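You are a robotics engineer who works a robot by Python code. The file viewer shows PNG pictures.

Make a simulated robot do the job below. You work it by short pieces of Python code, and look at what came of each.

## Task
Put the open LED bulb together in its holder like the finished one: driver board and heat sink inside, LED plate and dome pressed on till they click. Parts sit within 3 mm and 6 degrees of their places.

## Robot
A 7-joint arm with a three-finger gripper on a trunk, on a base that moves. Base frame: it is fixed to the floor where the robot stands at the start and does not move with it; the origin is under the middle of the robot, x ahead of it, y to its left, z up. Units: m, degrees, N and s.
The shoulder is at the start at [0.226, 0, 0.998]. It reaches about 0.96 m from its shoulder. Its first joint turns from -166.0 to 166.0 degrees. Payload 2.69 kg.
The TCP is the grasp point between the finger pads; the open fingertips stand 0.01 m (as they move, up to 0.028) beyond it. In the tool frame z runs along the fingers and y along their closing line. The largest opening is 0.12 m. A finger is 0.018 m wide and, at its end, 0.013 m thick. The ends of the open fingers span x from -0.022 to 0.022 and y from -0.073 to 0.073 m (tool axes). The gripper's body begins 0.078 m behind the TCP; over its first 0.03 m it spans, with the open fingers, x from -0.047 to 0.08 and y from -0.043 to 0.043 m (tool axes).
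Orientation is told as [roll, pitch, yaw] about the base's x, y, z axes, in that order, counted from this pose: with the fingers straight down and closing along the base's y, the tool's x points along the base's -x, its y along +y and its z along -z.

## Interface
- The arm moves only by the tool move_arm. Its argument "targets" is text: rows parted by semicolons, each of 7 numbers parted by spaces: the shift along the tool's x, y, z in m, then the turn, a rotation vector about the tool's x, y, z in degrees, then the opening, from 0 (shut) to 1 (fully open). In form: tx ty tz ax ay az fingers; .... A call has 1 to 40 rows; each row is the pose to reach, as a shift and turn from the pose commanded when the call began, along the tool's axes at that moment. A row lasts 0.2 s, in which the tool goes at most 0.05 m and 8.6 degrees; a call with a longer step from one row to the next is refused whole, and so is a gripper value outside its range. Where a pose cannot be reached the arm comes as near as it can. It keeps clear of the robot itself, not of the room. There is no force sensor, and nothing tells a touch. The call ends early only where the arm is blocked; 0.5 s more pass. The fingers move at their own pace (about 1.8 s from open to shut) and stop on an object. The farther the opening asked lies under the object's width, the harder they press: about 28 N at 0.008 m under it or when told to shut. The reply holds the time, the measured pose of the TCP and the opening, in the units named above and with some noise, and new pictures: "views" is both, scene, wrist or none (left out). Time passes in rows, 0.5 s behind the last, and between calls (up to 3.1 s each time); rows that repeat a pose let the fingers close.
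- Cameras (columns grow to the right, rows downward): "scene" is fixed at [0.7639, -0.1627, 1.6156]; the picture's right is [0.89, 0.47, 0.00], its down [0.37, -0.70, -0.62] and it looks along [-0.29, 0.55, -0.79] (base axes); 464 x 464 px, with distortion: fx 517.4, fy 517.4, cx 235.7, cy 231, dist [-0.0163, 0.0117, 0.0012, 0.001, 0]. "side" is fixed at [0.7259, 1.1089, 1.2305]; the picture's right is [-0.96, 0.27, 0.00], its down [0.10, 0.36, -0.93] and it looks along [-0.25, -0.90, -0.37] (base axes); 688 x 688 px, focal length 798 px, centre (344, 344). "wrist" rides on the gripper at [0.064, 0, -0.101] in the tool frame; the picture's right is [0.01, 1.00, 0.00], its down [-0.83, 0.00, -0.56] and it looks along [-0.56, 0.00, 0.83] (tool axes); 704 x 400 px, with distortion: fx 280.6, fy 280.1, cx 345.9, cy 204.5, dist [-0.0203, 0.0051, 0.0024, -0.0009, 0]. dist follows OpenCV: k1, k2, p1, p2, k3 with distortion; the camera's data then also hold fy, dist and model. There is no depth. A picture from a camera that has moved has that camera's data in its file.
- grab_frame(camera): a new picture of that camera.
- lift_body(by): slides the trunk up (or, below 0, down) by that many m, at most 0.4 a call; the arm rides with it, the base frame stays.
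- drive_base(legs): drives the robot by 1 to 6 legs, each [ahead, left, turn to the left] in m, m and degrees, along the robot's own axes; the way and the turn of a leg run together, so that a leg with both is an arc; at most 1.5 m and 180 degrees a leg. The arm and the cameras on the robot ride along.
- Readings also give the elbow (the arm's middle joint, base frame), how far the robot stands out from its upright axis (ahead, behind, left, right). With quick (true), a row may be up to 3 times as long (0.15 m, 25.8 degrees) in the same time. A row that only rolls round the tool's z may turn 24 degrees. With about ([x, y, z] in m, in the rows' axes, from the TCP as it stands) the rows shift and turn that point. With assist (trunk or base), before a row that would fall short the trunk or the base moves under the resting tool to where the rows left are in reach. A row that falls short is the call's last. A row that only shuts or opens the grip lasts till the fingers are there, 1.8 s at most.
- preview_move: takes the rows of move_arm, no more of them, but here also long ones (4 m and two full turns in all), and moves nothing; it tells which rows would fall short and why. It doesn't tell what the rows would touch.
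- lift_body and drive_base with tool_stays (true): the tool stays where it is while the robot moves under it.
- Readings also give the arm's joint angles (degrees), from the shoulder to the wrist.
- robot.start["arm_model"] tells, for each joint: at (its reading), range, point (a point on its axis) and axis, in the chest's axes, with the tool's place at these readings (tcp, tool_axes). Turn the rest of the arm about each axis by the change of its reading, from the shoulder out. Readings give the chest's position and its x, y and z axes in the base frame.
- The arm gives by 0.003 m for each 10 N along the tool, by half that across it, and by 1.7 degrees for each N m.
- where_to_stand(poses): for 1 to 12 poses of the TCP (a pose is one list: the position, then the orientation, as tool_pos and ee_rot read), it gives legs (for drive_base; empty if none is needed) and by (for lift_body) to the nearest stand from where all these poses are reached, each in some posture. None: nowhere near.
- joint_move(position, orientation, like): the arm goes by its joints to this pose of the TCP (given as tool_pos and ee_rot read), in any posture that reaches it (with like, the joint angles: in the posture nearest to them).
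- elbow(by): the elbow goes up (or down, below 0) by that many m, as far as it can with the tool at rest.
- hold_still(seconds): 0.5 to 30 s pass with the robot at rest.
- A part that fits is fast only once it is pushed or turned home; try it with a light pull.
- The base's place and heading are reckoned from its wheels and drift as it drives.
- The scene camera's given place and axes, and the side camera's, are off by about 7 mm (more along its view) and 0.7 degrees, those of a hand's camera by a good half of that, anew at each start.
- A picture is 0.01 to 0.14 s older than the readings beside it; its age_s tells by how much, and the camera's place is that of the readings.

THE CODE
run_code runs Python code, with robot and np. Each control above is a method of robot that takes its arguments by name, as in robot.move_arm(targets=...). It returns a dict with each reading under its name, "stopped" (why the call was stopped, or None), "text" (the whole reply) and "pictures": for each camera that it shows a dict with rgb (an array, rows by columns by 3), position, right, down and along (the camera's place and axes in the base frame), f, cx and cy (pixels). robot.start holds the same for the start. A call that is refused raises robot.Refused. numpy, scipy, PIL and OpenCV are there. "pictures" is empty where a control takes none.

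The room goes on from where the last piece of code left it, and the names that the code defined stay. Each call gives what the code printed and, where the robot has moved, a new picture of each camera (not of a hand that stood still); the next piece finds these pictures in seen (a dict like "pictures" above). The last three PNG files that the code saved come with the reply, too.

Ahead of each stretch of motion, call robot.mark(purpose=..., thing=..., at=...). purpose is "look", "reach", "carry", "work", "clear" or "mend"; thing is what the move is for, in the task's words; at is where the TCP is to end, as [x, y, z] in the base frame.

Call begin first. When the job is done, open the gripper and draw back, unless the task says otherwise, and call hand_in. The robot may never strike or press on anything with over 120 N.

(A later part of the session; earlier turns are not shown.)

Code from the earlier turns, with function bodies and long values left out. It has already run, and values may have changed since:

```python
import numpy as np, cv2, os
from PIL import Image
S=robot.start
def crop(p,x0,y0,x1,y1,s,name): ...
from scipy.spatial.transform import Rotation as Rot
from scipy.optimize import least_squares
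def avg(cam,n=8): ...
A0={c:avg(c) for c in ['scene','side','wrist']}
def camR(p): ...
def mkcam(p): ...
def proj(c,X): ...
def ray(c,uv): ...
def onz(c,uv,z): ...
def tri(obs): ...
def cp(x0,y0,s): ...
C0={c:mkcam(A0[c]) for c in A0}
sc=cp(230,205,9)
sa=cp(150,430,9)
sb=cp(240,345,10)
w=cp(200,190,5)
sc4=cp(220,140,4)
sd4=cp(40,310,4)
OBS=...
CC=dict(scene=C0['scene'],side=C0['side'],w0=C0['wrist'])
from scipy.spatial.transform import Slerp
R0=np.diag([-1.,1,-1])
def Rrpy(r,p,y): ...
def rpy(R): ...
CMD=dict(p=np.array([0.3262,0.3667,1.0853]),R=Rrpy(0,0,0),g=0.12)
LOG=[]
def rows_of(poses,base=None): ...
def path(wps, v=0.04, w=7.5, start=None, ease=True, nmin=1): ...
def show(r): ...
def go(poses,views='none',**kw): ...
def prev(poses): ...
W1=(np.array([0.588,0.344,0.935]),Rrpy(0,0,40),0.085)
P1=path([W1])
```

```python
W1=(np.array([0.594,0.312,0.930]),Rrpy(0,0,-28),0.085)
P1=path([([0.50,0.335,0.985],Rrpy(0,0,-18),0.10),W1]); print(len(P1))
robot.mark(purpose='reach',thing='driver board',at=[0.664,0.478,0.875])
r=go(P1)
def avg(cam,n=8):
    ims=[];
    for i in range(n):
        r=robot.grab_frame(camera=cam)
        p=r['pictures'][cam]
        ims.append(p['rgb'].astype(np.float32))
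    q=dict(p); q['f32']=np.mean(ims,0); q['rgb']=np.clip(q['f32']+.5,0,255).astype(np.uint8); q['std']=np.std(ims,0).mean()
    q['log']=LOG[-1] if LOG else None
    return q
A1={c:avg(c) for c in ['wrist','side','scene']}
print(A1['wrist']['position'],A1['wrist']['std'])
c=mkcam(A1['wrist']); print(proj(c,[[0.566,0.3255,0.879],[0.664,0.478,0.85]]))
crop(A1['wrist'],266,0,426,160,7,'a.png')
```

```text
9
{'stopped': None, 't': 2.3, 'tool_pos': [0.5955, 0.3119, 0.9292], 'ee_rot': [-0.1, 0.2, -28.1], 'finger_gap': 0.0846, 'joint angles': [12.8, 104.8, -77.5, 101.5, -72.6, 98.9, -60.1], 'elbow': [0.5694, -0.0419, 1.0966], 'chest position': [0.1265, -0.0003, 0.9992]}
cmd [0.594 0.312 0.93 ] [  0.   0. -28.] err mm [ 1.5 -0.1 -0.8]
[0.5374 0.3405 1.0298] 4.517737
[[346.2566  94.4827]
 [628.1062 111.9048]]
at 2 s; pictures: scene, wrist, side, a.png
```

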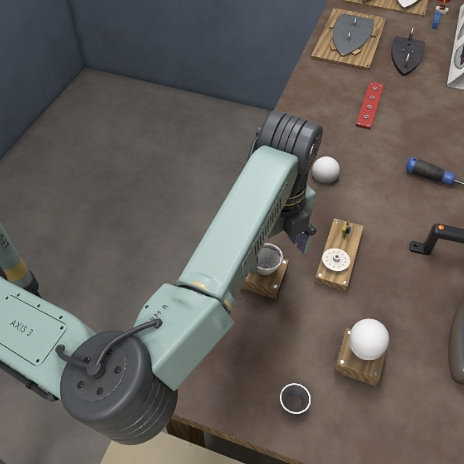

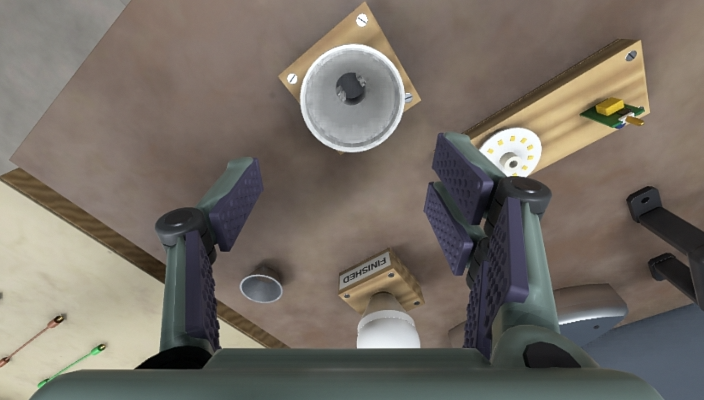

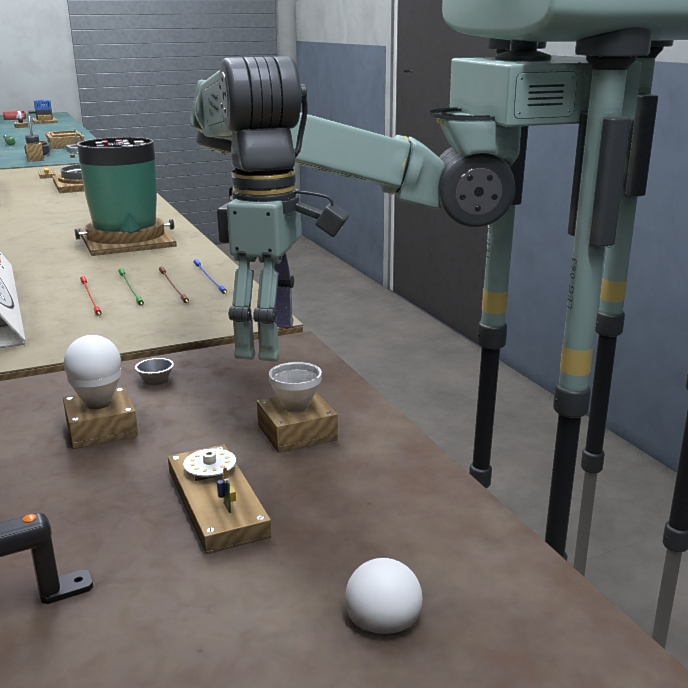

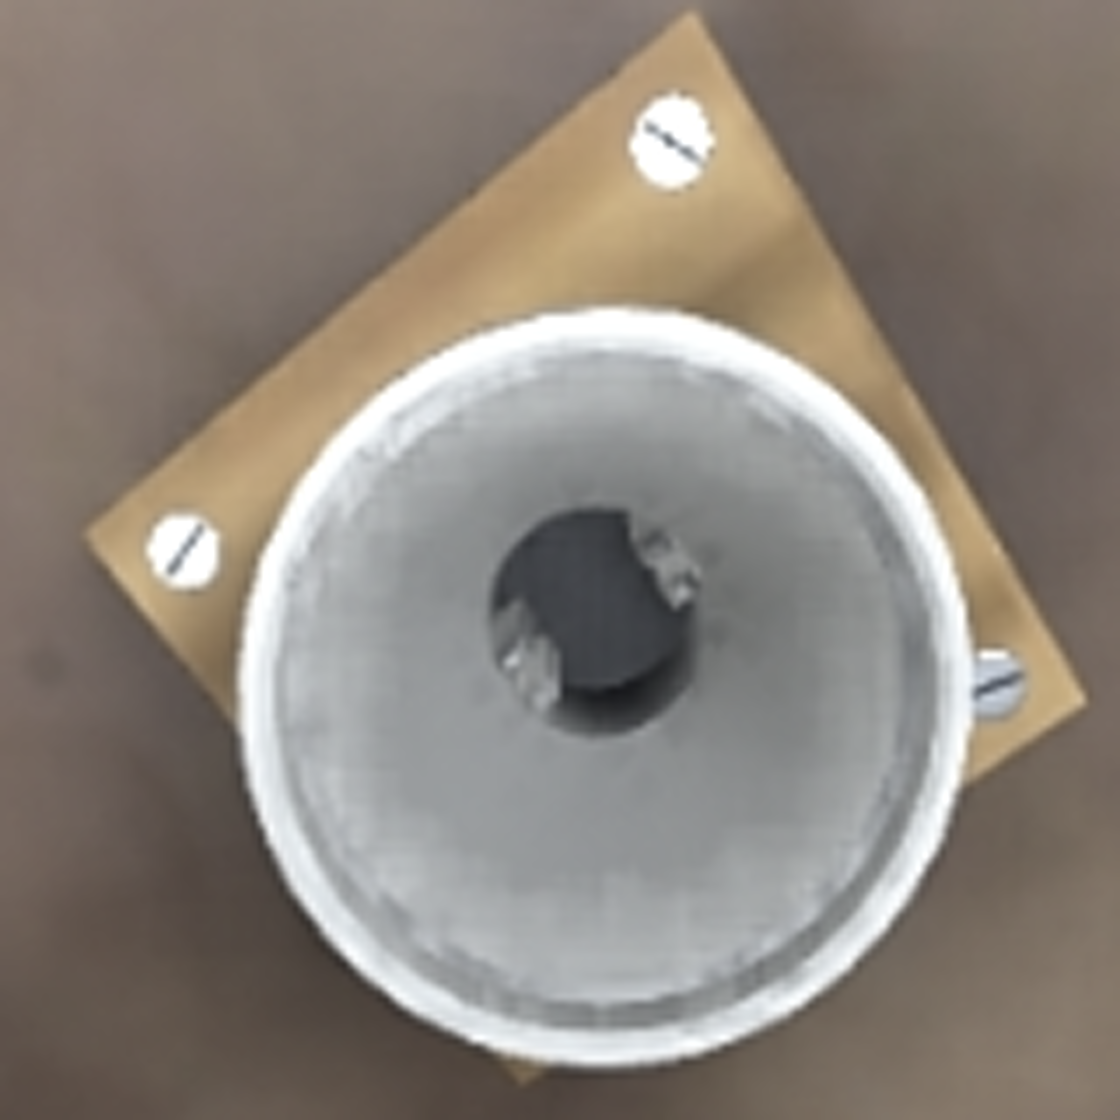

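```python
A1['wrist']=avg('wrist',24)
def cropx(p,x0,y0,x1,y1,s,name=None,lo=None,hi=None,g=1):
    im=p['f32'][y0:y1,x0:x1]
    a=cv2.resize(im,None,fx=s,fy=s,interpolation=cv2.INTER_CUBIC)
    lo=0 if lo is None else lo; hi=255 if hi is None else hi
    a=(np.clip((a-lo)/(hi-lo),0,1)**g*255).astype(np.uint8)
    if name: Image.fromarray(a).save(name)
    return a
cropx(A1['wrist'],326,64,376,114,20,'a.png',40,200)
cropx(A1['wrist'],570,30,660,140,11,'b.png',0,230,0.8)
cropx(A1['wrist'],230,240,440,350,6,'c.png')
```

```text
at 2 s; pictures: a.png, b.png, c.png
```

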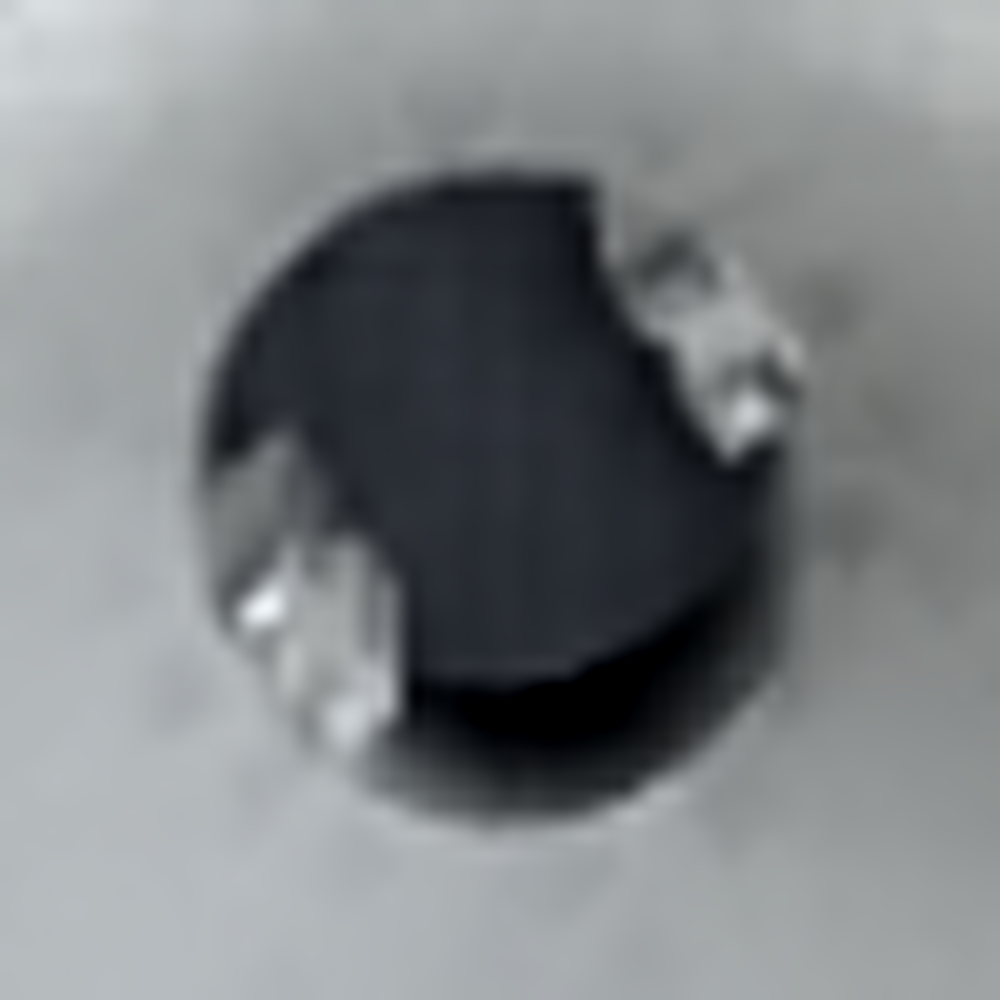

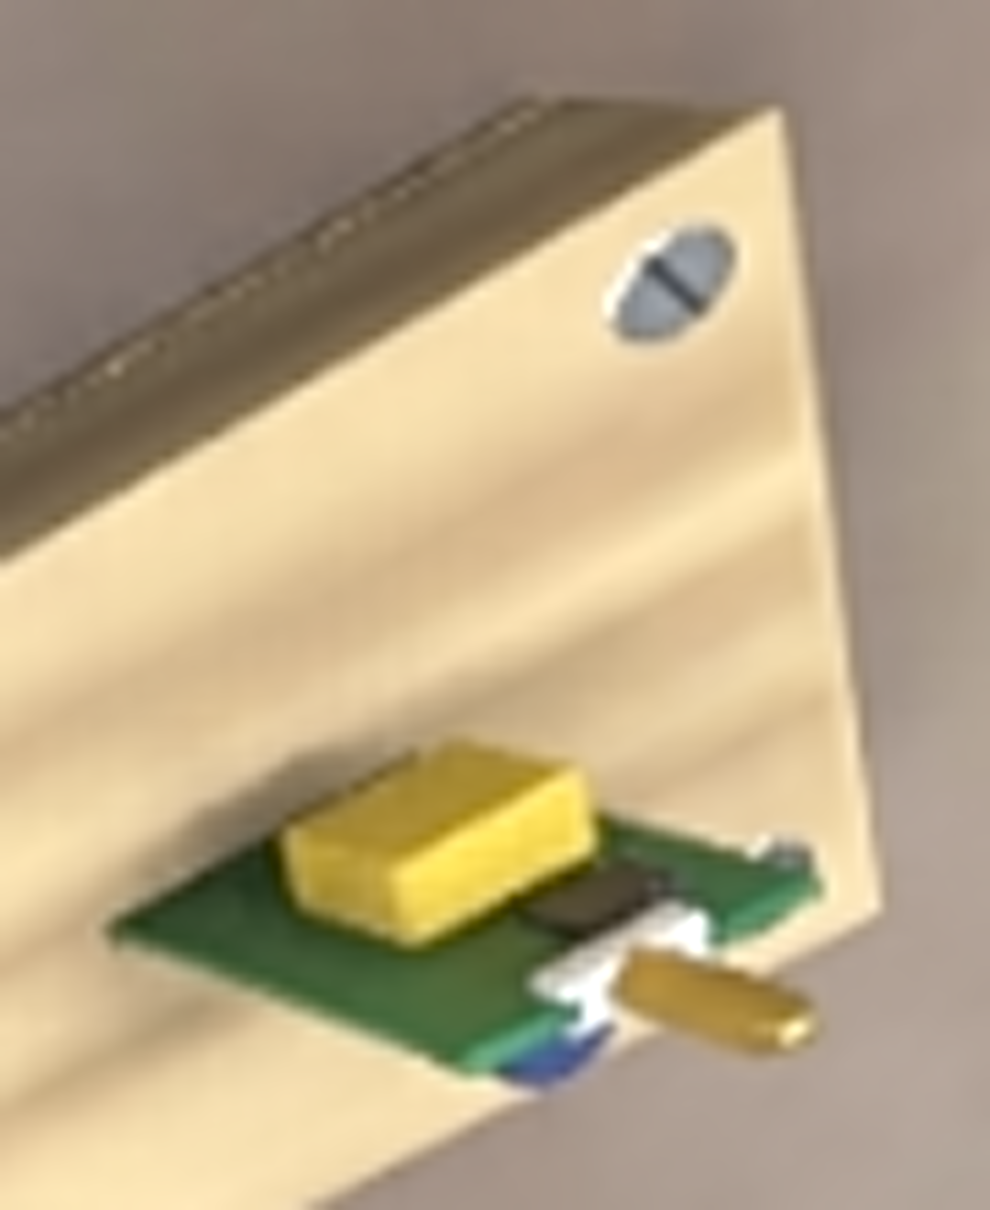

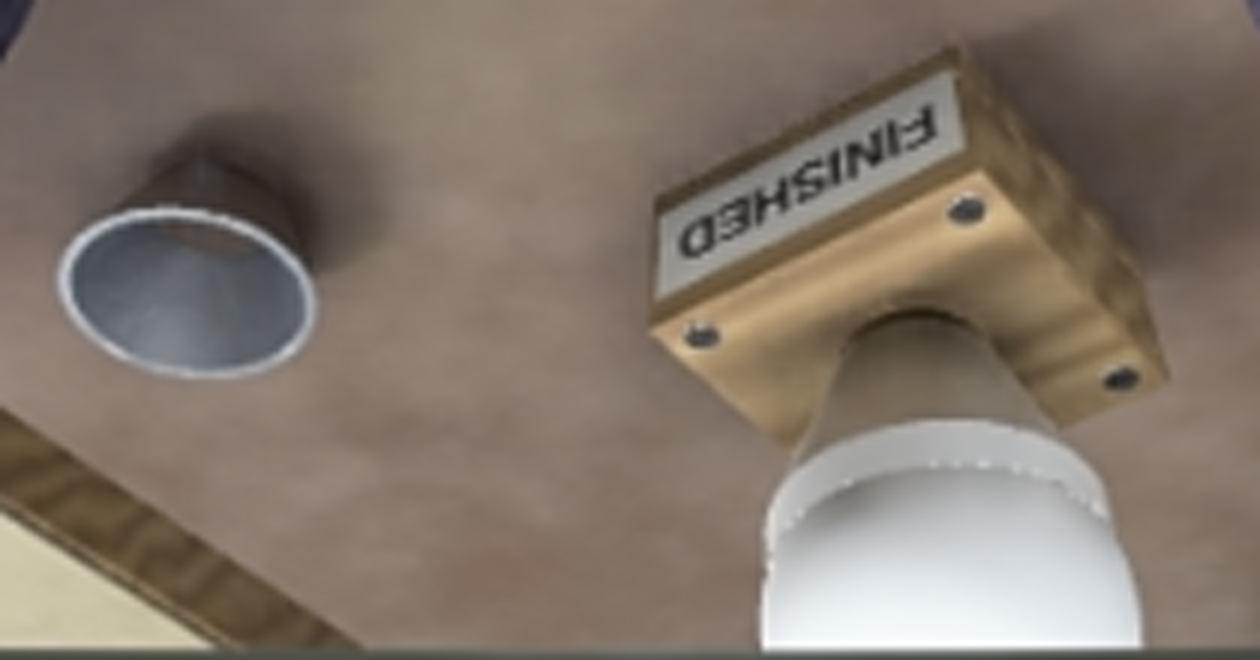

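```python
from scipy.ndimage import map_coordinates, gaussian_filter
VIEW={'scene':A0['scene'],'side':A0['side'],'w0':A0['wrist'],'w1':A1['wrist']}
def dcam(c,d):
    q=dict(c); q['pos']=c['pos']+c['R']@d[:3]; q['R']=c['R']@Rot.from_rotvec(d[3:6]).as_matrix(); return q
DEL={'scene':np.zeros(6),'side':np.zeros(6),'w':np.zeros(6)}
DV={}
def camof(name,DEL_=None,DV_=None):
    D=DEL_ or DEL; V=DV if DV_ is None else DV_
    c=RAW[name]
    if name in('scene','side'): return dcam(c,D[name])
    c=dcam(c,D['w'])
    return dcam(c,V[name]) if name in V else c
RAW={k:mkcam(v) for k,v in VIEW.items()}
def circ(cx,cy,z,r,n=72,a0=0,a1=360):
    a=np.radians(np.linspace(a0,a1,n,endpoint=(a1-a0<360))); return np.c_[cx+r*np.cos(a),cy+r*np.sin(a),np.full(n,z)]
def edges(p,uv,nrm,sign,rng=2.5,minc=8,ch=None):
    g=p['f32'].mean(2) if ch is None else p['f32']@np.array(ch,np.float32)
    s=np.arange(-rng-1,rng+1.01,0.1); out=[]
    for q,n in zip(uv,nrm):
        pts=q+s[:,None]*n
        v=map_coordinates(g,[pts[:,1],pts[:,0]],order=3,mode='nearest',prefilter=True) if False else map_coordinates(g,[pts[:,1],pts[:,0]],order=1,mode='nearest')
        d=np.gradient(gaussian_filter(v,5),s)*sign
        i=10+np.argmax(d[10:-10])
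        if d[i]>minc and 10<i<len(s)-11: out.append(pts[i])
    return np.array(out)
def circ_edges(name,C,sign=-1,n=72,a0=0,a1=360,p=None,**kw):
    c=camof(name); uv=proj(c,circ(*C,n,a0,a1)); t=proj(c,circ(*C,n,a0+.1,a1+.1))-uv
    nr=np.c_[t[:,1],-t[:,0]]; nr/=np.linalg.norm(nr,axis=1,keepdims=True)
    o=proj(c,circ(*C[:3],C[3]*1.01,n,a0,a1))-uv; nr*=np.sign((nr*o).sum(1))[:,None]
    return edges(p or VIEW[name],uv,nr,sign,**kw)
def circ_res(c,C,pts):
    X=onz(c,pts,C[2]); a=np.arctan2(X[:,1]-C[1],X[:,0]-C[0])
    Q=np.c_[C[0]+C[3]*np.cos(a),C[1]+C[3]*np.sin(a),np.full(len(a),C[2])]
    Q2=np.c_[C[0]+C[3]*np.cos(a+1e-3),C[1]+C[3]*np.sin(a+1e-3),np.full(len(a),C[2])]
    u=proj(c,Q); t=proj(c,Q2)-u; t/=np.linalg.norm(t,axis=1,keepdims=True)
    return (pts-u)[:,0]*t[:,1]-(pts-u)[:,1]*t[:,0]
w1a=cp(266,0,7); w1b=cp(570,30,11); w1c=cp(230,240,6)
for k in ['rim','hs','dome']: OBS.pop(k,None)
OBS['Hd']['w1']=w1a(672,141); OBS['Ha']['w1']=w1a(184,552); OBS['Hc']['w1']=w1a(992,684); OBS['Td']['w1']=w1b(673,283)
OBS['Fa']['w1']=w1c(701,334); OBS['Fd']['w1']=w1c(966,209); OBS['Fc']['w1']=w1c(1121,378); OBS['pin']['w1']=w1b(797,1028)
OBS['HA']={'w1':w1a(83,538),'scene':sc(98,662),'w0':w(480,190),}
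OBS['HB']={'w1':w1a(523,1087),'scene':sc(430,767),'side':sb(168,552)}
OBS['HC']={'w1':w1a(1088,704),'scene':sc(531,496),'side':sb(373,822),'w0':w(721,323)}
OBS['HD']={'w1':w1a(694,8),'side':sb(979,697),'w0':w(697,162)}
OBS['TD']={'w1':w1b(781,106),'side':sa(1087,805),'scene':sc(939,116),'w0':w(1121,367)}
OBS['TC']={'w1':w1b(880,905),'side':sa(497,960),'scene':sc(1207,190),'w0':w(1119,477)}
LM={k:tri([(camof(c),uv) for c,uv in o.items()])[0] for k,o in OBS.items()}
CIR={}; CE={}
GROUPS=[['Ha','Hb','Hc','Hd','Fa','Fb','Fc','Fd'],['Ta','Tb','Tc','Td'],['HA','HB','HC','HD'],['TC','TD']]
EXTRA=[]
def BA(verbose=True):
    lk=list(OBS); ck=list(CIR); vk=[k for k in RAW if k not in('scene','side')]
    for k in lk:
        if k not in LM: LM[k]=tri([(camof(c),uv) for c,uv in OBS[k].items()])[0]
    x0=np.r_[DEL['scene'],DEL['side'],DEL['w'],np.concatenate([DV.get(k,np.zeros(6)) for k in vk]),np.concatenate([LM[k] for k in lk]),np.concatenate([CIR[k] for k in ck]) if ck else []]
    def un(x):
        D={'scene':x[:6],'side':x[6:12],'w':x[12:18]}; i=18
        V={k:x[i+6*j:i+6*j+6] for j,k in enumerate(vk)}; i+=6*len(vk)
        L={k:x[i+3*j:i+3*j+3] for j,k in enumerate(lk)}; i+=3*len(lk)
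        C={k:x[i+4*j:i+4*j+4] for j,k in enumerate(ck)}
        return D,V,L,C
    def f(x,det=False):
        D,V,L,C=un(x); cams={k:camof(k,D,V) for k in RAW}; R=[]; info={}
        for k in('scene','side'): R+= [D[k][:3]/[.005,.005,.008],D[k][3:]/np.radians(.5)]
        R+=[D['w'][:3]/.003,D['w'][3:]/np.radians(.35)]
        for k in vk: R+=[V[k][:3]/.0002,V[k][3:]/np.radians(.04)]
        for cn in RAW:
            ks=[k for k in lk if cn in OBS[k]]
            if not ks: continue
            e=proj(cams[cn],np.array([L[k] for k in ks]))-np.array([OBS[k][cn] for k in ks]); R.append(e.ravel()/.3)
            if det: info[cn]={k:tuple(np.round(v,1)) for k,v in zip(ks,e) if np.abs(v).max()>.55}, round(float(np.sqrt((e**2).mean())),2)
        for (k,cn),pts in CE.items():
            e=circ_res(cams[cn],C[k],pts); R.append(e/.3*np.sqrt(8/len(e)))
            if det: info[(k,cn)]=(round(e.mean(),2),round(e.std(),2),len(e))
        for g in GROUPS:
            z=np.array([L[k][2] for k in g]); R.append((z-z.mean())/.0001)
        for fn in EXTRA: R.append(fn(D,V,L,C,cams))
        return info if det else np.concatenate(R)
    s=least_squares(f,x0,x_scale=1e-3,loss='soft_l1',f_scale=2.0)
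    D,V,L,C=un(s.x); DEL.update(D); DV.update(V); LM.update(L); CIR.update(C)
    cov=np.linalg.inv(s.jac.T@s.jac); sD,sV,sL,sC=un(np.sqrt(np.diag(cov)))
    if verbose:
        for k,v in f(s.x,True).items(): print(k,str(v).replace('np.float64',''))
        for k in DEL: print(k,DEL[k][:3]*1e3,np.degrees(DEL[k][3:]),'+-',sD[k][:3]*1e3,np.degrees(sD[k][3:]))
        for k in lk: print(k,LM[k],'+-',np.round(sL[k]*1e3,1))
        for k in ck: print(k,CIR[k],'+-',np.round(sC[k]*1e3,1))
BA()
```

```text
scene ({'TC': ((-0.6), (-0.1))}, 0.18)
side ({}, 0.14)
w0 ({'HD': ((-0.8), (0.5))}, 0.23)
w1 ({}, 0.12)
scene [ 0.865   5.0057 -6.5565] [ 0.0045  0.2076 -0.7321] +- [3.5287 3.4509 3.4569] [0.1871 0.2042 0.1786]
side [-2.7715  2.2036  0.3371] [-0.4903 -0.2661  0.3509] +- [3.5561 3.048  4.5646] [0.1459 0.1617 0.0985]
w [ 0.3987 -0.3203 -1.5311] [0.1531 0.1968 0.0046] +- [1.9043 2.0683 2.3702] [0.088  0.139  0.1604]
Ha [0.5485 0.2948 0.8294] +- [1.7 1.7 2.8]
Hb [0.6041 0.3026 0.8294] +- [1.8 1.8 2.8]
Hc [0.5959 0.3585 0.8295] +- [1.9 1.9 2.8]
Hd [0.5404 0.3506 0.8294] +- [1.8 1.9 2.8]
Ta [0.6636 0.3722 0.8165] +- [2.  2.  2.8]
Tb [0.7091 0.379  0.8165] +- [2.1 2.1 2.8]
Tc [0.6895 0.5137 0.8165] +- [2.3 2.4 2.8]
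Td [0.6442 0.5073 0.8165] +- [2.2 2.3 2.8]
Fa [0.7611 0.2244 0.8294] +- [2.1 1.8 2.8]
Fb [0.8168 0.2323 0.8294] +- [2.2 2.  2.8]
Fc [0.8089 0.288  0.8295] +- [2.3 2.  2.8]
Fd [0.7531 0.2799 0.8294] +- [2.1 1.9 2.8]
knob [0.6781 0.4128 0.8351] +- [2.1 2.1 2.8]
pin [0.6703 0.4829 0.8579] +- [2.2 2.3 2.7]
HA [0.543  0.2872 0.8293] +- [1.7 1.7 2.8]
HB [0.6119 0.2972 0.8293] +- [1.8 1.8 2.8]
HC [0.6019 0.3664 0.8293] +- [1.9 1.9 2.8]
HD [0.5327 0.3565 0.8293] +- [1.8 1.9 2.8]
TD [0.6362 0.513  0.8165] +- [2.2 2.3 2.8]
TC [0.6952 0.5218 0.8164] +- [2.3 2.4 2.8]
at 2 s; pictures: none, as the robot has not moved
```

```python
a=cropx(A0['wrist'],455,135,535,235,8,None,20,160); b=cropx(A0['wrist'],160,160,240,260,8,None,20,160)
Image.fromarray(np.hstack([b,a])).save('a.png')
a=cropx(A1['wrist'],410,122,490,222,8,None,20,180); b=cropx(A1['wrist'],205,145,285,245,8,None,20,180)
Image.fromarray(np.hstack([b,a])).save('b.png')
cropx(A1['side'],220,250,310,370,9,'c.png',20,200)
```

```text
at 2 s; pictures: a.png, b.png, c.png
```

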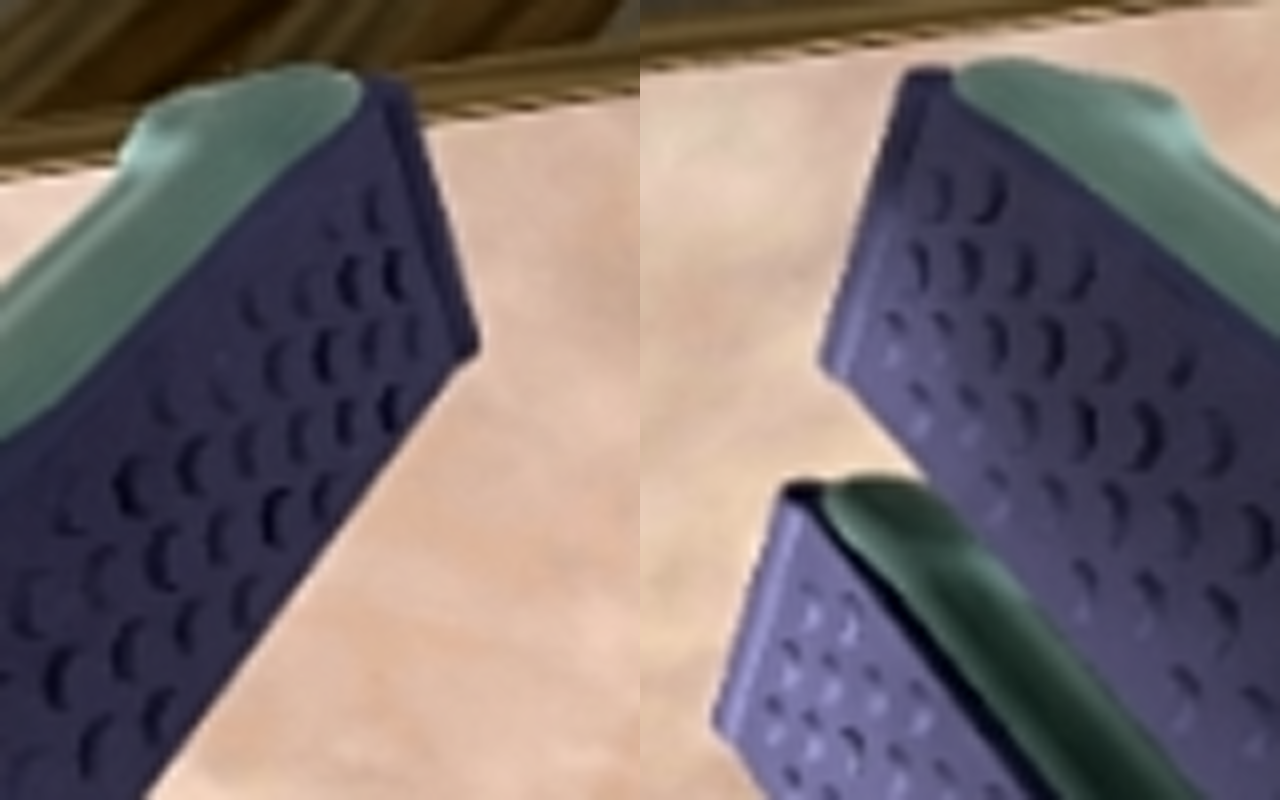

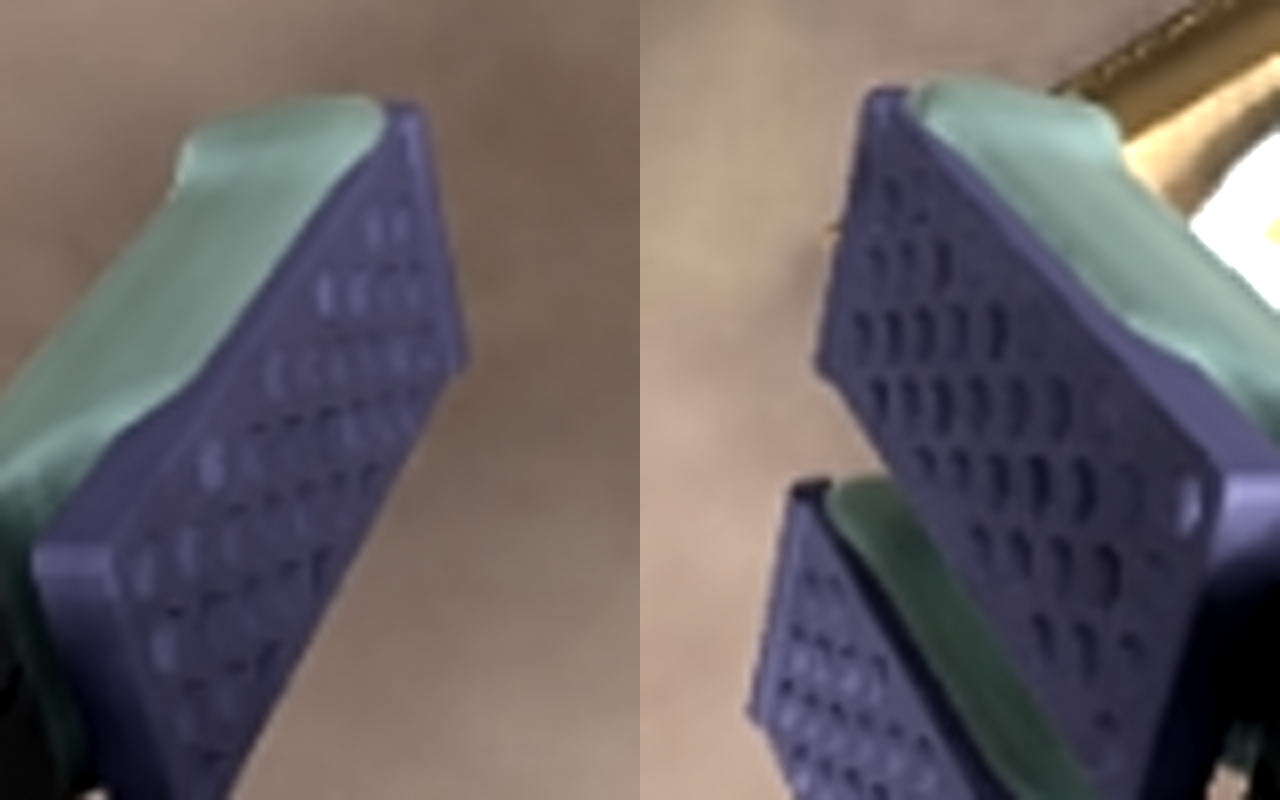

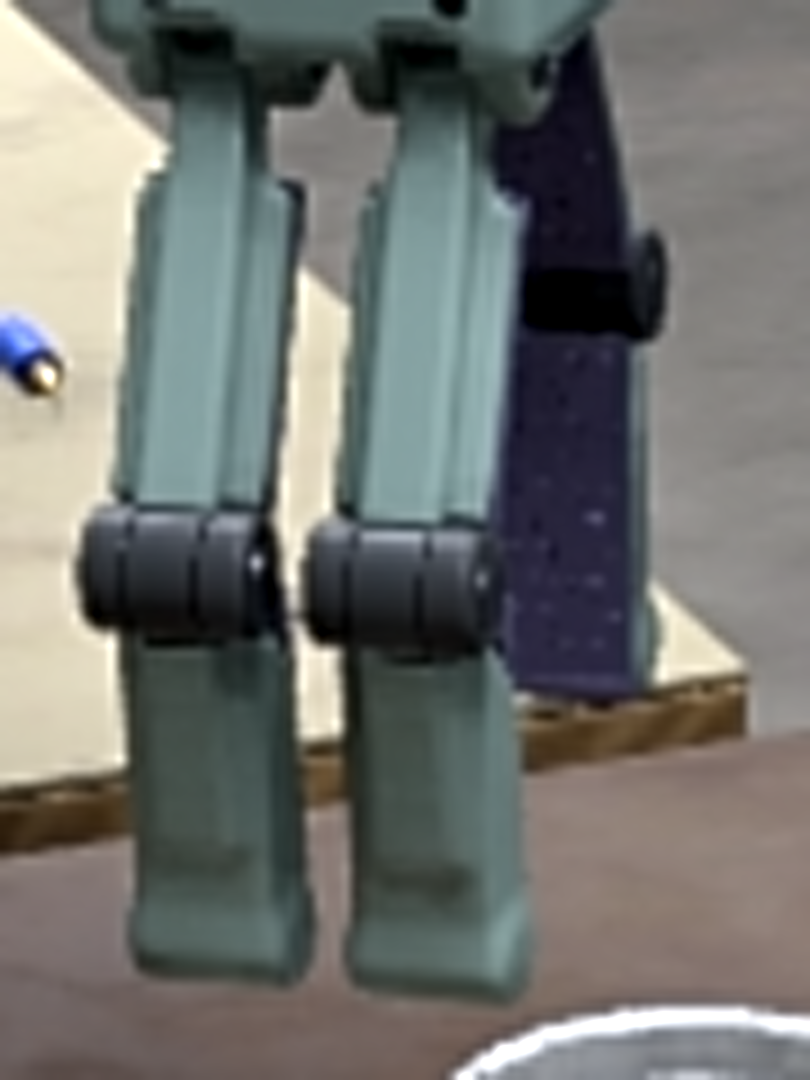

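```python
Rs=np.array(S['arm_model']['tool_axes']).T
MR=Rs.T@RAW['w0']['R']; 
u_,_,v_=np.linalg.svd(MR); MR=u_@v_
Mp=np.array([0.0642,-0.0008,-0.1003])
def hand(c):  # tool pose from reported wrist camera pose
    if not isinstance(c,dict) or 'R' not in c: c=mkcam(c)
    R=c['R']@MR.T; return c['pos']-R@Mp,R
for k in['w0','w1']:
    p,R=hand(RAW[k]); print(k,p,rpy(R))
t0=cp(160,160,8); f0=cp(455,135,8); t1=cp(205,145,8); f1=cp(410,122,8)
FING={'w0':(0.120,[t0(412,80),t0(483,350),f0(263,70),f0(178,363),f0(143,485),f0(72,722)]),
      'w1':(0.085,[t1(428,105),t1(471,364),f1(225,92),f1(173,366),f1(151,485),f1(107,715)])}
def fpts(g,z,w=0.0085,c=0.013,dy=0):
    h=g/2+dy
    return np.array([[w,-h,z],[-w,-h,z],[c+w,h,z],[c-w,h,z],[-c+w,h,z],[-c-w,h,z]])
def toolcam(d=None):
    c=dict(RAW['w0']); c['pos']=Mp.copy(); c['R']=MR.copy(); return dcam(c,DEL['w'] if d is None else d)
def ff(x):
    d=np.r_[x[:3],DEL['w'][3:]]; c=toolcam(d); R=[]
    for i,(k,(g,uv)) in enumerate(FING.items()):
        R.append((proj(c,fpts(g,[0.010,x[3]][i],x[4],x[5],x[6]))-np.array(uv)).ravel())
    return np.concatenate(R)
s=least_squares(ff,[0,0,0,0.02,0.0085,0.013,0],x_scale=1e-3); print(s.x*1e3,np.round(s.fun,1))
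print(np.sqrt(np.diag(np.linalg.inv(s.jac.T@s.jac)))*.3*1e3)
c=toolcam(np.r_[s.x[:3],DEL['w'][3:]]); print(c['pos'],c['R'])
```

```text
w0 [0.3262 0.3669 1.0849] [0.     0.0229 0.0286]
w1 [0.5942 0.3112 0.9293] [ -0.0054   0.1772 -28.0537]
[ 0.4075  0.2016  0.0756 22.2265  8.7281 12.7442 -1.0152] [-0.3  0.1  0.3 -0.4  0.2 -0.1 -0.   0.1 -0.1  0.1 -0.1  0.1 -0.2  0.4  0.2 -0.3  0.  -0.3 -0.   0.4 -0.   0.   0.  -0.2]
[0.0435 0.0592 0.6859 0.2184 0.067  0.091  0.288 ]
[ 0.064  -0.0004 -0.1003] [[ 0.0051 -0.8322 -0.5544]
 [ 1.      0.003   0.0048]
 [-0.0023 -0.5544  0.8322]]
at 2 s; pictures: none, as the robot has not moved
```

```python
XP={'w':[0.0087,0.0087,0.0005],'c':[0.013,0.013,0.0003],'dy':[0,0,0.0008],'z_w0':[0.010,0.010,0.0005],'z_w1':[0.022,0.022,0.005],
    'ox':[0,0,0.0004],'oy':[0,0,0.0004],'oz':[0,0,0.0004]}
SIDEF={'w0':[(1,cp(480,60,8)(142,893)),(0,cp(480,60,8)(258,880))],'w1':[(0,cp(220,250,9)(636,693))]}
def fing_term(D,V,L,C,cams,X):
    R=[]; c=toolcam(D['w']); o=np.array([X['ox'],X['oy'],X['oz']])
    for k,(g,uv) in FING.items():
        F=fpts(g,X['z_'+k],X['w'],X['c'],X['dy'])+o
        idx=[i for i,u in enumerate(uv) if u is not None]
        R.append((proj(c,F[idx])-np.array([uv[i] for i in idx])).ravel()/.35)
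        p,Rt=hand(RAW[k])
        for i,u in SIDEF.get(k,[]): R.append((proj(cams['side'],p+Rt@F[i])[0]-u)/.5)
    return np.concatenate(R)
EXTRA=[fing_term]
def BA(verbose=True,only=None):
    lk=list(OBS); ck=list(CIR); vk=[k for k in RAW if k not in('scene','side')]; xk=list(XP)
    for k in lk:
        if k not in LM: LM[k]=tri([(camof(c),uv) for c,uv in OBS[k].items()])[0]
    x0=np.r_[DEL['scene'],DEL['side'],DEL['w'],np.concatenate([DV.get(k,np.zeros(6)) for k in vk]),np.concatenate([LM[k] for k in lk]),np.concatenate([CIR[k] for k in ck]) if ck else [],[XP[k][0] for k in xk]]
    def un(x):
        D={'scene':x[:6],'side':x[6:12],'w':x[12:18]}; i=18
        V={k:x[i+6*j:i+6*j+6] for j,k in enumerate(vk)}; i+=6*len(vk)
        L={k:x[i+3*j:i+3*j+3] for j,k in enumerate(lk)}; i+=3*len(lk)
        C={k:x[i+4*j:i+4*j+4] for j,k in enumerate(ck)}; i+=4*len(ck)
        return D,V,L,C,dict(zip(xk,x[i:]))
    def f(x,det=False):
        D,V,L,C,X=un(x); cams={k:camof(k,D,V) for k in RAW}; R=[]; info={}
        for k in('scene','side'): R+= [D[k][:3]/[.005,.005,.008],D[k][3:]/np.radians(.5)]
        R+=[D['w'][:3]/.003,D['w'][3:]/np.radians(.35)]
        for k in vk: R+=[V[k][:3]/.0002,V[k][3:]/np.radians(.04)]
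        R.append(np.array([(X[k]-XP[k][1])/XP[k][2] for k in xk]))
        for cn in RAW:
            ks=[k for k in lk if cn in OBS[k]]
            if not ks: continue
            e=proj(cams[cn],np.array([L[k] for k in ks]))-np.array([OBS[k][cn] for k in ks]); R.append(e.ravel()/.3)
            if det: info[cn]={k:tuple(np.round(v,1)) for k,v in zip(ks,e) if np.abs(v).max()>.55}, round(float(np.sqrt((e**2).mean())),2)
        for (k,cn),pts in CE.items():
            e=circ_res(cams[cn],C[k],pts); R.append(e/.3*np.sqrt(8/len(e)))
            if det: info[(k,cn)]=(round(e.mean(),2),round(e.std(),2),len(e))
        for g in GROUPS:
            z=np.array([L[k][2] for k in g]); R.append((z-z.mean())/.0001)
        for j,fn in enumerate(EXTRA):
            R.append(fn(D,V,L,C,cams,X))
            if det: info['extra%d'%j]=np.round(R[-1],1)
        return info if det else np.concatenate(R)
    s=least_squares(f,x0,x_scale=1e-3,loss='soft_l1',f_scale=2.0,max_nfev=25)
    D,V,L,C,X=un(s.x); DEL.update(D); DV.update(V); LM.update(L); CIR.update(C)
    for k in xk: XP[k][0]=X[k]
    cov=np.linalg.inv(s.jac.T@s.jac); sD,sV,sL,sC,sX=un(np.sqrt(np.diag(cov)))
    if verbose:
        for k,v in f(s.x,True).items(): print(k,str(v).replace('np.float64',''))
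        for k in DEL: print(k,DEL[k][:3]*1e3,np.degrees(DEL[k][3:]),'+-',sD[k][:3]*1e3,np.degrees(sD[k][3:]))
        for k in lk:
            if only is None or k in only: print(k,LM[k],'+-',np.round(sL[k]*1e3,1))
        for k in ck: print(k,CIR[k],'+-',np.round(sC[k]*1e3,1))
        print({k:(round(float(X[k])*1e3,2),round(float(sX[k])*1e3,2)) for k in xk})
BA(False)
hc=np.mean([LM[k] for k in['Ha','Hb','Hc','Hd']],0); print(hc)
CIR['rim']=np.r_[hc[:2],hc[2]+0.0425,0.028]
X=tri([(camof('scene'),sc4(301,1033)),(camof('side'),sd4(458,223)),(camof('w1'),w1c(187,293))])[0]; CIR['hs']=np.r_[X,0.0225]
CIR['plate']=np.r_[LM['knob'][:2],LM['knob'][2]-0.009,0.024]
def overlay(name,box,s,items,fn=None,p=None,lo=None,hi=None,pts=None):
    a=cropx(p or VIEW[name],*box,s,None,lo,hi).copy(); c=camof(name) if isinstance(name,str) else name
    for i,X in enumerate(items):
        uv=(proj(c,X)-box[:2]+.5)*s; col=[(255,0,0),(0,255,0),(0,120,255),(255,0,255),(255,160,0)][i%5]
        for u in uv: cv2.circle(a,(int(u[0]),int(u[1])),2,col,-1)
    if pts is not None:
        for u in (pts-box[:2]+.5)*s: cv2.circle(a,(int(u[0]),int(u[1])),2,(255,255,0),-1)
    if fn: Image.fromarray(a).save(fn)
    return a
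for it in range(2):
    CE[('rim','w1')]=circ_edges('w1',CIR['rim'],rng=3)
    CE[('rim','side')]=circ_edges('side',CIR['rim'],a0=200,a1=320,n=30,rng=3)
    CE[('rim','w0')]=circ_edges('w0',CIR['rim'],a0=-80,a1=80,n=30,rng=2)
    CE[('rim','scene')]=circ_edges('scene',CIR['rim'],a0=40,a1=180,n=30,rng=2)
    CE[('hs','scene')]=circ_edges('scene',CIR['hs'],n=40,rng=2)
    CE[('hs','side')]=circ_edges('side',CIR['hs'],n=40,rng=2)
    CE[('hs','w1')]=circ_edges('w1',CIR['hs'],n=40,rng=2)
    CE[('plate','scene')]=circ_edges('scene',CIR['plate'],n=40,rng=2)
    CE[('plate','w0')]=circ_edges('w0',CIR['plate'],n=40,rng=2)
    CE[('plate','side')]=circ_edges('side',CIR['plate'],n=40,rng=2)
    BA(it==1,only=['Ha','Hc','Ta','Tc','knob','pin'])
overlay('w1',(266,0,426,160),6,[circ(*CIR['rim'])],'a.png',pts=CE[('rim','w1')])
overlay('side',(120,340,350,530),6,[circ(*CIR[k]) for k in CIR],'b.png')
```

```text
[0.5725 0.3265 0.8295]
scene ({'TC': ((-0.7), (-0.1))}, 0.2)
side ({}, 0.17)
w0 ({'pin': ((0.6), (-0.0)), 'HD': ((-0.8), (0.4))}, 0.23)
w1 ({}, 0.14)
('rim', 'w1') ((0.03), (0.17), 72)
('rim', 'side') ((0.01), (0.16), 30)
('rim', 'w0') ((-0.12), (0.12), 30)
('rim', 'scene') ((0.02), (0.11), 30)
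('hs', 'scene') ((-0.02), (0.14), 40)
('hs', 'side') ((-0.22), (0.2), 40)
('hs', 'w1') ((0.11), (0.17), 40)
('plate', 'scene') ((0.07), (0.13), 40)
('plate', 'w0') ((-0.1), (0.21), 40)
('plate', 'side') ((-0.06), (0.41), 39)
extra0 [-0.5  1.   1.5 -0.3 -0.1 -0.2 -0.6  0.5 -0.9  0.3 -0.6  0.5  0.6 -1.   1.1  0.5 -1.1  1.1 -0.  -1.   0.6 -1.1  0.5  0.7  0.5 -0.4  0.7 -1.  -0.4  0.2]
scene [-0.3934  4.3624 -9.8675] [-0.012   0.2829 -0.6227] +- [2.7616 2.7782 2.212 ] [0.1683 0.1638 0.1165]
side [-3.8565  1.0168 -3.4968] [-0.5451 -0.1825  0.3818] +- [1.4944 1.7253 1.7451] [0.1025 0.0891 0.0542]
w [ 0.2611  0.2174 -1.7521] [0.1825 0.2199 0.054 ] +- [0.458  0.5091 0.7075] [0.0655 0.0822 0.0554]
Ha [0.5487 0.2947 0.8294] +- [0.5 0.5 0.8]
Hc [0.5963 0.3585 0.8295] +- [0.5 0.5 0.8]
Ta [0.6641 0.3721 0.8165] +- [0.7 0.7 0.9]
Tc [0.6903 0.514  0.8165] +- [0.7 0.7 0.9]
knob [0.6787 0.4128 0.8351] +- [0.7 0.7 0.9]
pin [0.6709 0.4831 0.8581] +- [0.7 0.7 0.9]
rim [0.5724 0.3268 0.8721 0.0288] +- [0.5 0.5 0.8 0.1]
hs [0.7186 0.1369 0.8184 0.0246] +- [0.7 0.7 0.9 0.1]
plate [0.6787 0.4126 0.8259 0.0262] +- [0.6 0.6 0.9 0.1]
{'w': (8.86, 0.07), 'c': (12.94, 0.08), 'dy': (-0.25, 0.2), 'z_w0': (10.03, 0.49), 'z_w1': (22.7, 0.53), 'ox': (0.08, 0.39), 'oy': (-0.07, 0.39), 'oz': (0.03, 0.4)}
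at 2 s; pictures: a.png, b.png
```

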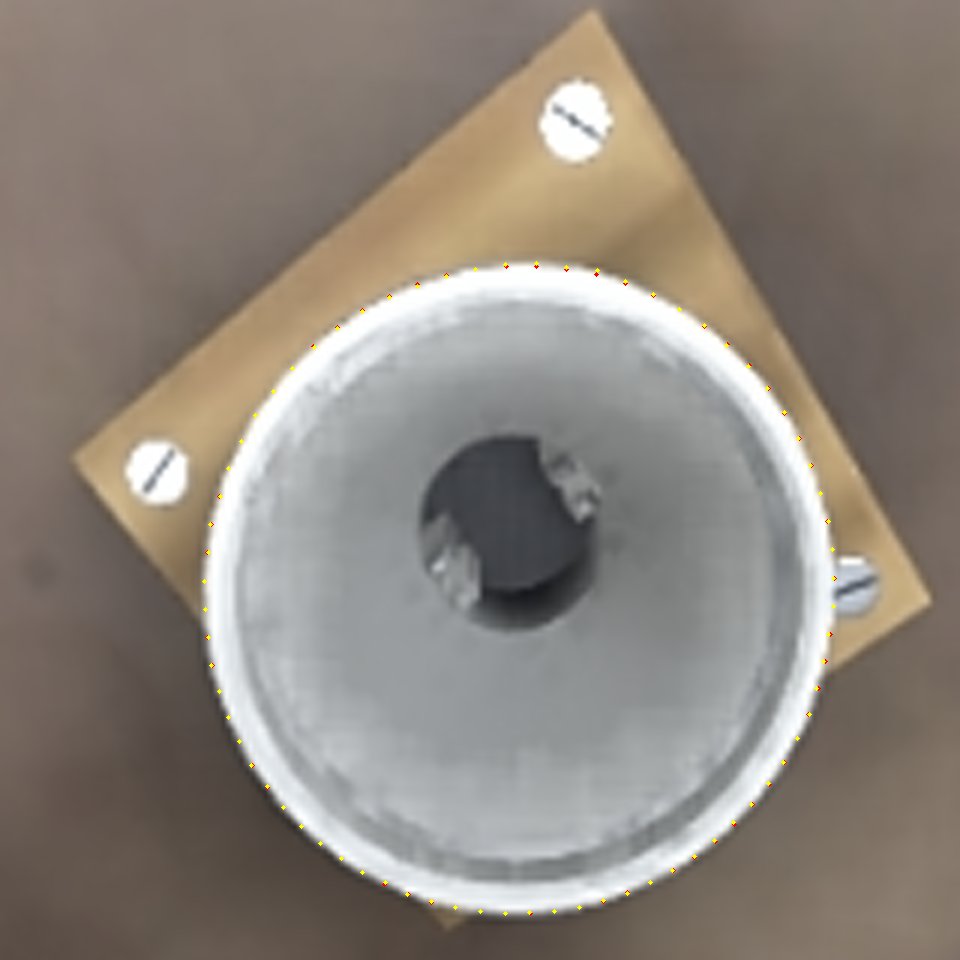

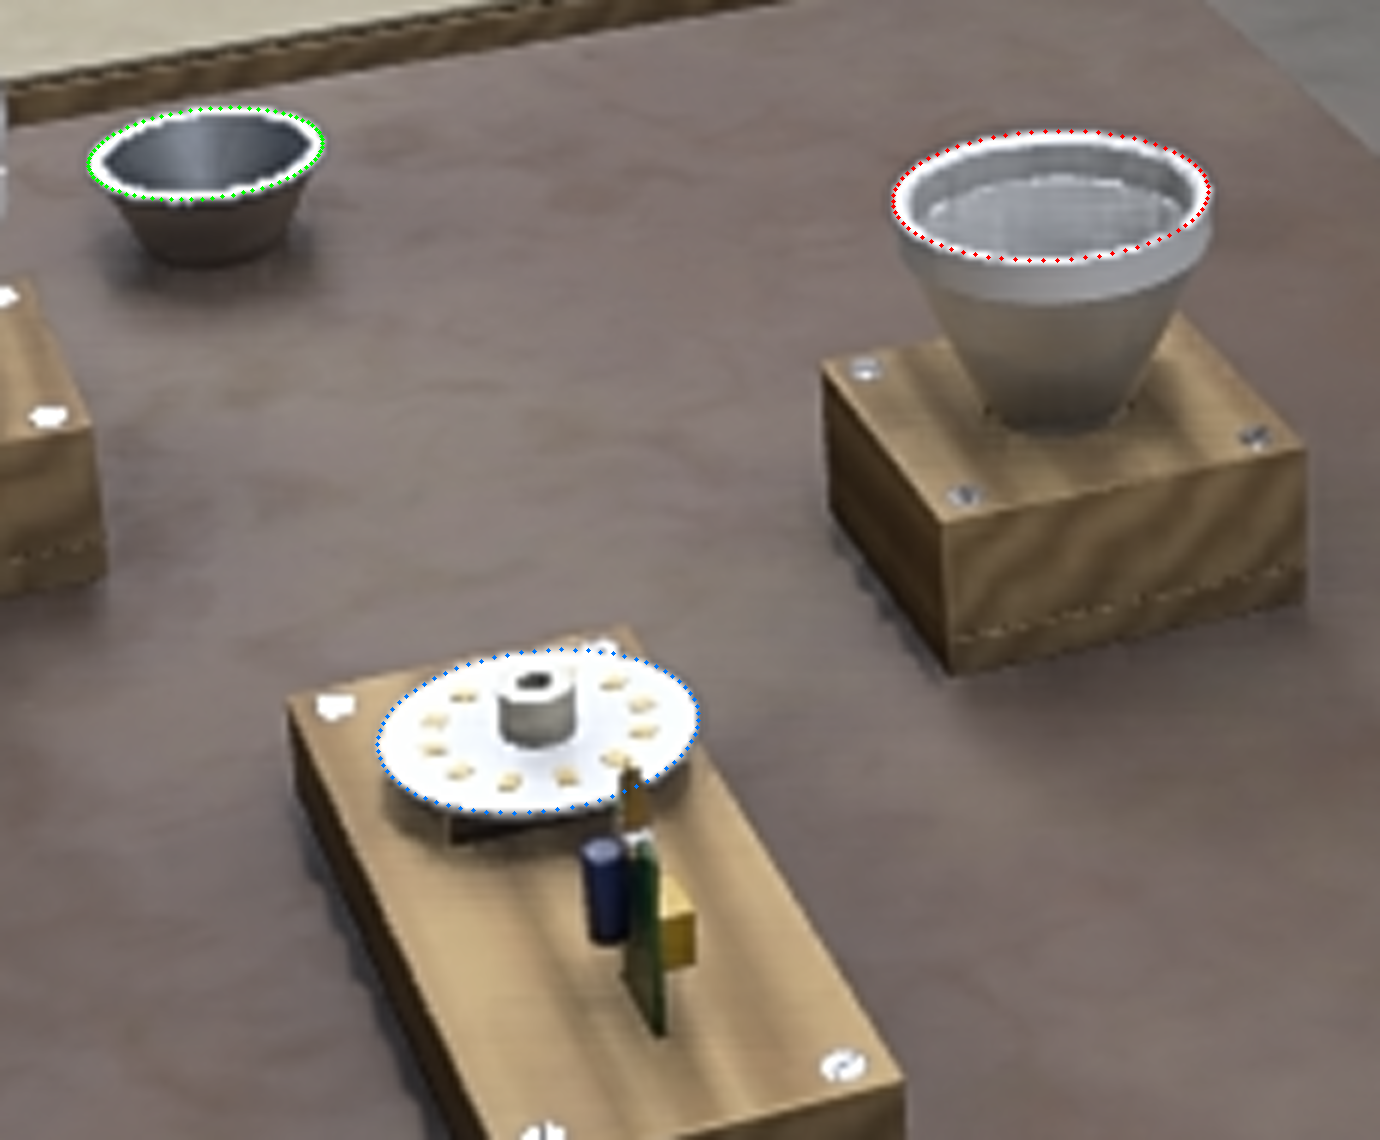

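```python
hx,hy,hz,_=CIR['rim']
def fit_axis_circle(obs,z0,r0):
    s=least_squares(lambda x:np.concatenate([circ_res(camof(n),[hx,hy,x[0],x[1]],p) for n,p in obs]),[z0,r0],x_scale=1e-3,loss='soft_l1',f_scale=.3); return s.x,np.std(s.fun)
w1s=cp(326,64,20)
neck=np.array([w1s(*q) for q in [(500,172),(400,187),(300,245),(225,350),(200,470),(400,800),(500,828),(600,815),(700,765),(770,680)]])
print('neck',fit_axis_circle([('w1',neck)],0.832,0.0105))
bot=np.array([w1s(*q) for q in [(430,685),(500,688),(560,678),(640,645),(700,600),(745,540)]])
print('bottom r=10.5',[ (r,least_squares(lambda x:circ_res(camof('w1'),[hx,hy,x[0],r],bot),[0.81],x_scale=1e-3).x) for r in (0.010,0.0105,0.011)])
pts=circ_edges('w1',[hx,hy,hz,0.026],sign=1,rng=2,minc=4,a0=-150,a1=100); print('inner rim',fit_axis_circle([('w1',pts)],hz,0.026),len(pts))
led=np.array([sb(*q) for q in [(357,300),(425,264),(500,252),(565,246),(660,254),(755,290)]])
print('ledge side',[(r,least_squares(lambda x:circ_res(camof('side'),[hx,hy,x[0],r],led),[0.86],x_scale=1e-3).x) for r in (0.024,0.025,0.026)])
pts=circ_edges('w1',[hx,hy,0.864,0.025],sign=-1,rng=2,minc=3,a0=-90,a1=40,n=30); print('ledge',fit_axis_circle([('w1',pts),('side',led)],0.864,0.025),len(pts))
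# rib tops
for nm,q in dict(r1=(262,607),r2=(348,722),r3=(750,412),r4=(665,300)).items():
    for z in (0.828,0.832,0.836):
        X=onz(camof('w1'),w1s(*q),z)[0]-[hx,hy,0]; print(nm,z,np.round(X[:2]*1e3,1),round(np.hypot(*X[:2])*1e3,1),round(np.degrees(np.arctan2(X[1],X[0])),1))
# board
tc=np.mean([LM[k] for k in['Ta','Tb','Tc','Td']],0); e=(LM['Tc']+LM['Td']-LM['Ta']-LM['Tb']); e[2]=0; e/=np.linalg.norm(e); nrm=np.array([e[1],-e[0],0]); print('tray dir',np.degrees(np.arctan2(e[1],e[0])),tc)
e2=(LM['Hc']+LM['Hd']-LM['Ha']-LM['Hb']); print('holder dir',np.degrees(np.arctan2(e2[1],e2[0])))
B0=LM['pin'].copy(); print('pin in tray',(B0-tc)@e,(B0-tc)@nrm,B0[2]-tc[2])
def onplane(c,uv,p0,n):
    d=ray(c,uv); return c['pos']+d*(((p0-c['pos'])@n)/(d@n))[:,None]
for nm,q,off in [('bottomL',(108,933),-.0008),('topL',(462,1066),-.0008),('topR',(810,872),-.0008),('pinbase',(632,972),0),('wh1',(528,983),-.002),('wh2',(688,905),-.002),('trTL',(410,945),-.0008),('trTR',(600,840),-.0008),('trBL',(300,905),-.0008),('chip1',(525,912),-.0015),('chip2',(680,880),-.0015)]:
    X=onplane(camof('w1'),w1b(*q),B0+off*nrm,nrm)[0]; print(nm,round((X-B0)@e*1e3,1),round(X[2],4))
for nm,qa,qb in [('trTLout',(390,875),None),('trTRout',(580,768),(772,560)),('trBLout',(283,832),None)]:
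    for off in(-.005,-.006,-.007):
        X=onplane(camof('w1'),w1b(*qa),B0+off*nrm,nrm)[0]; print(nm,off,round((X-B0)@e*1e3,1),round(X[2],4))
X,res=tri([(camof('w1'),w1b(580,768)),(camof('side'),sa(772,560))]); print((X-B0)@e,(X-B0)@nrm,X[2],res)
X,res=tri([(camof('w1'),w1b(552,1052)),(camof('side'),sa(635,467))]); print('cap',(X-B0)@e,(X-B0)@nrm,X[2],res)
```

```text
neck (array([0.8335, 0.0105]), np.float64(0.23681891357343643))
bottom r=10.5 [(0.01, array([0.8151])), (0.0105, array([0.8126])), (0.011, array([0.8102]))]
inner rim (array([0.8709, 0.0262]), np.float64(0.3104497425386541)) 69
ledge side [(0.024, array([0.8649])), (0.025, array([0.8643])), (0.026, array([0.8637]))]
ledge (array([0.8636, 0.0262]), np.float64(0.9481223869364447)) 26
r1 0.828 [-0.1 -9.4] 9.4 -90.3
r1 0.832 [-0.8 -8.9] 8.9 -94.8
r1 0.836 [-1.5 -8.4] 8.6 -99.8
r2 0.828 [ 4.7 -8.6] 9.8 -61.0
r2 0.832 [ 3.9 -8.1] 9.0 -64.1
r2 0.836 [ 3.2 -7.7] 8.3 -67.6
r3 0.828 [2.1 8.4] 8.6 76.0
r3 0.832 [1.3 8.5] 8.6 81.0
r3 0.836 [0.6 8.6] 8.6 86.0
r4 0.828 [-2.4  7.4] 7.8 108.3
r4 0.832 [-3.1  7.5] 8.1 112.3
r4 0.836 [-3.7  7.7] 8.5 116.1
tray dir 98.14720747636282 [0.6773 0.4432 0.8165]
holder dir 98.18437055030327
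pin in tray 0.04042651393710217 -0.0006060450461992237 0.04155673811930238
bottomL -11.1 0.8183
topL -10.4 0.8483
topR 9.3 0.8473
pinbase -0.0 0.8469
wh1 -4.6 0.8457
wh2 3.8 0.8462
trTL -4.0 0.8354
trTR 7.2 0.8351
trBL -4.1 0.826
chip1 0.2 0.8388
chip2 5.6 0.8431
trTLout -0.005 -3.2 0.8335
trTLout -0.006 -4.0 0.8348
trTLout -0.007 -4.8 0.8361
trTRout -0.005 8.1 0.8331
trTRout -0.006 7.2 0.8344
trTRout -0.007 6.4 0.8358
trBLout -0.005 -2.8 0.8237
trBLout -0.006 -3.6 0.8251
trBLout -0.007 -4.4 0.8265
0.006911341958105365 -0.006454436304860454 0.8349394837804811 [array([ 0. , -0.1]), array([-0.1, -0. ])]
cap -0.002583074375902856 0.004914385657628253 0.8435174120025005 [array([ 0. , -0.8]), array([-0.5, -0.2])]
at 2 s; pictures: none, as the robot has not moved
```

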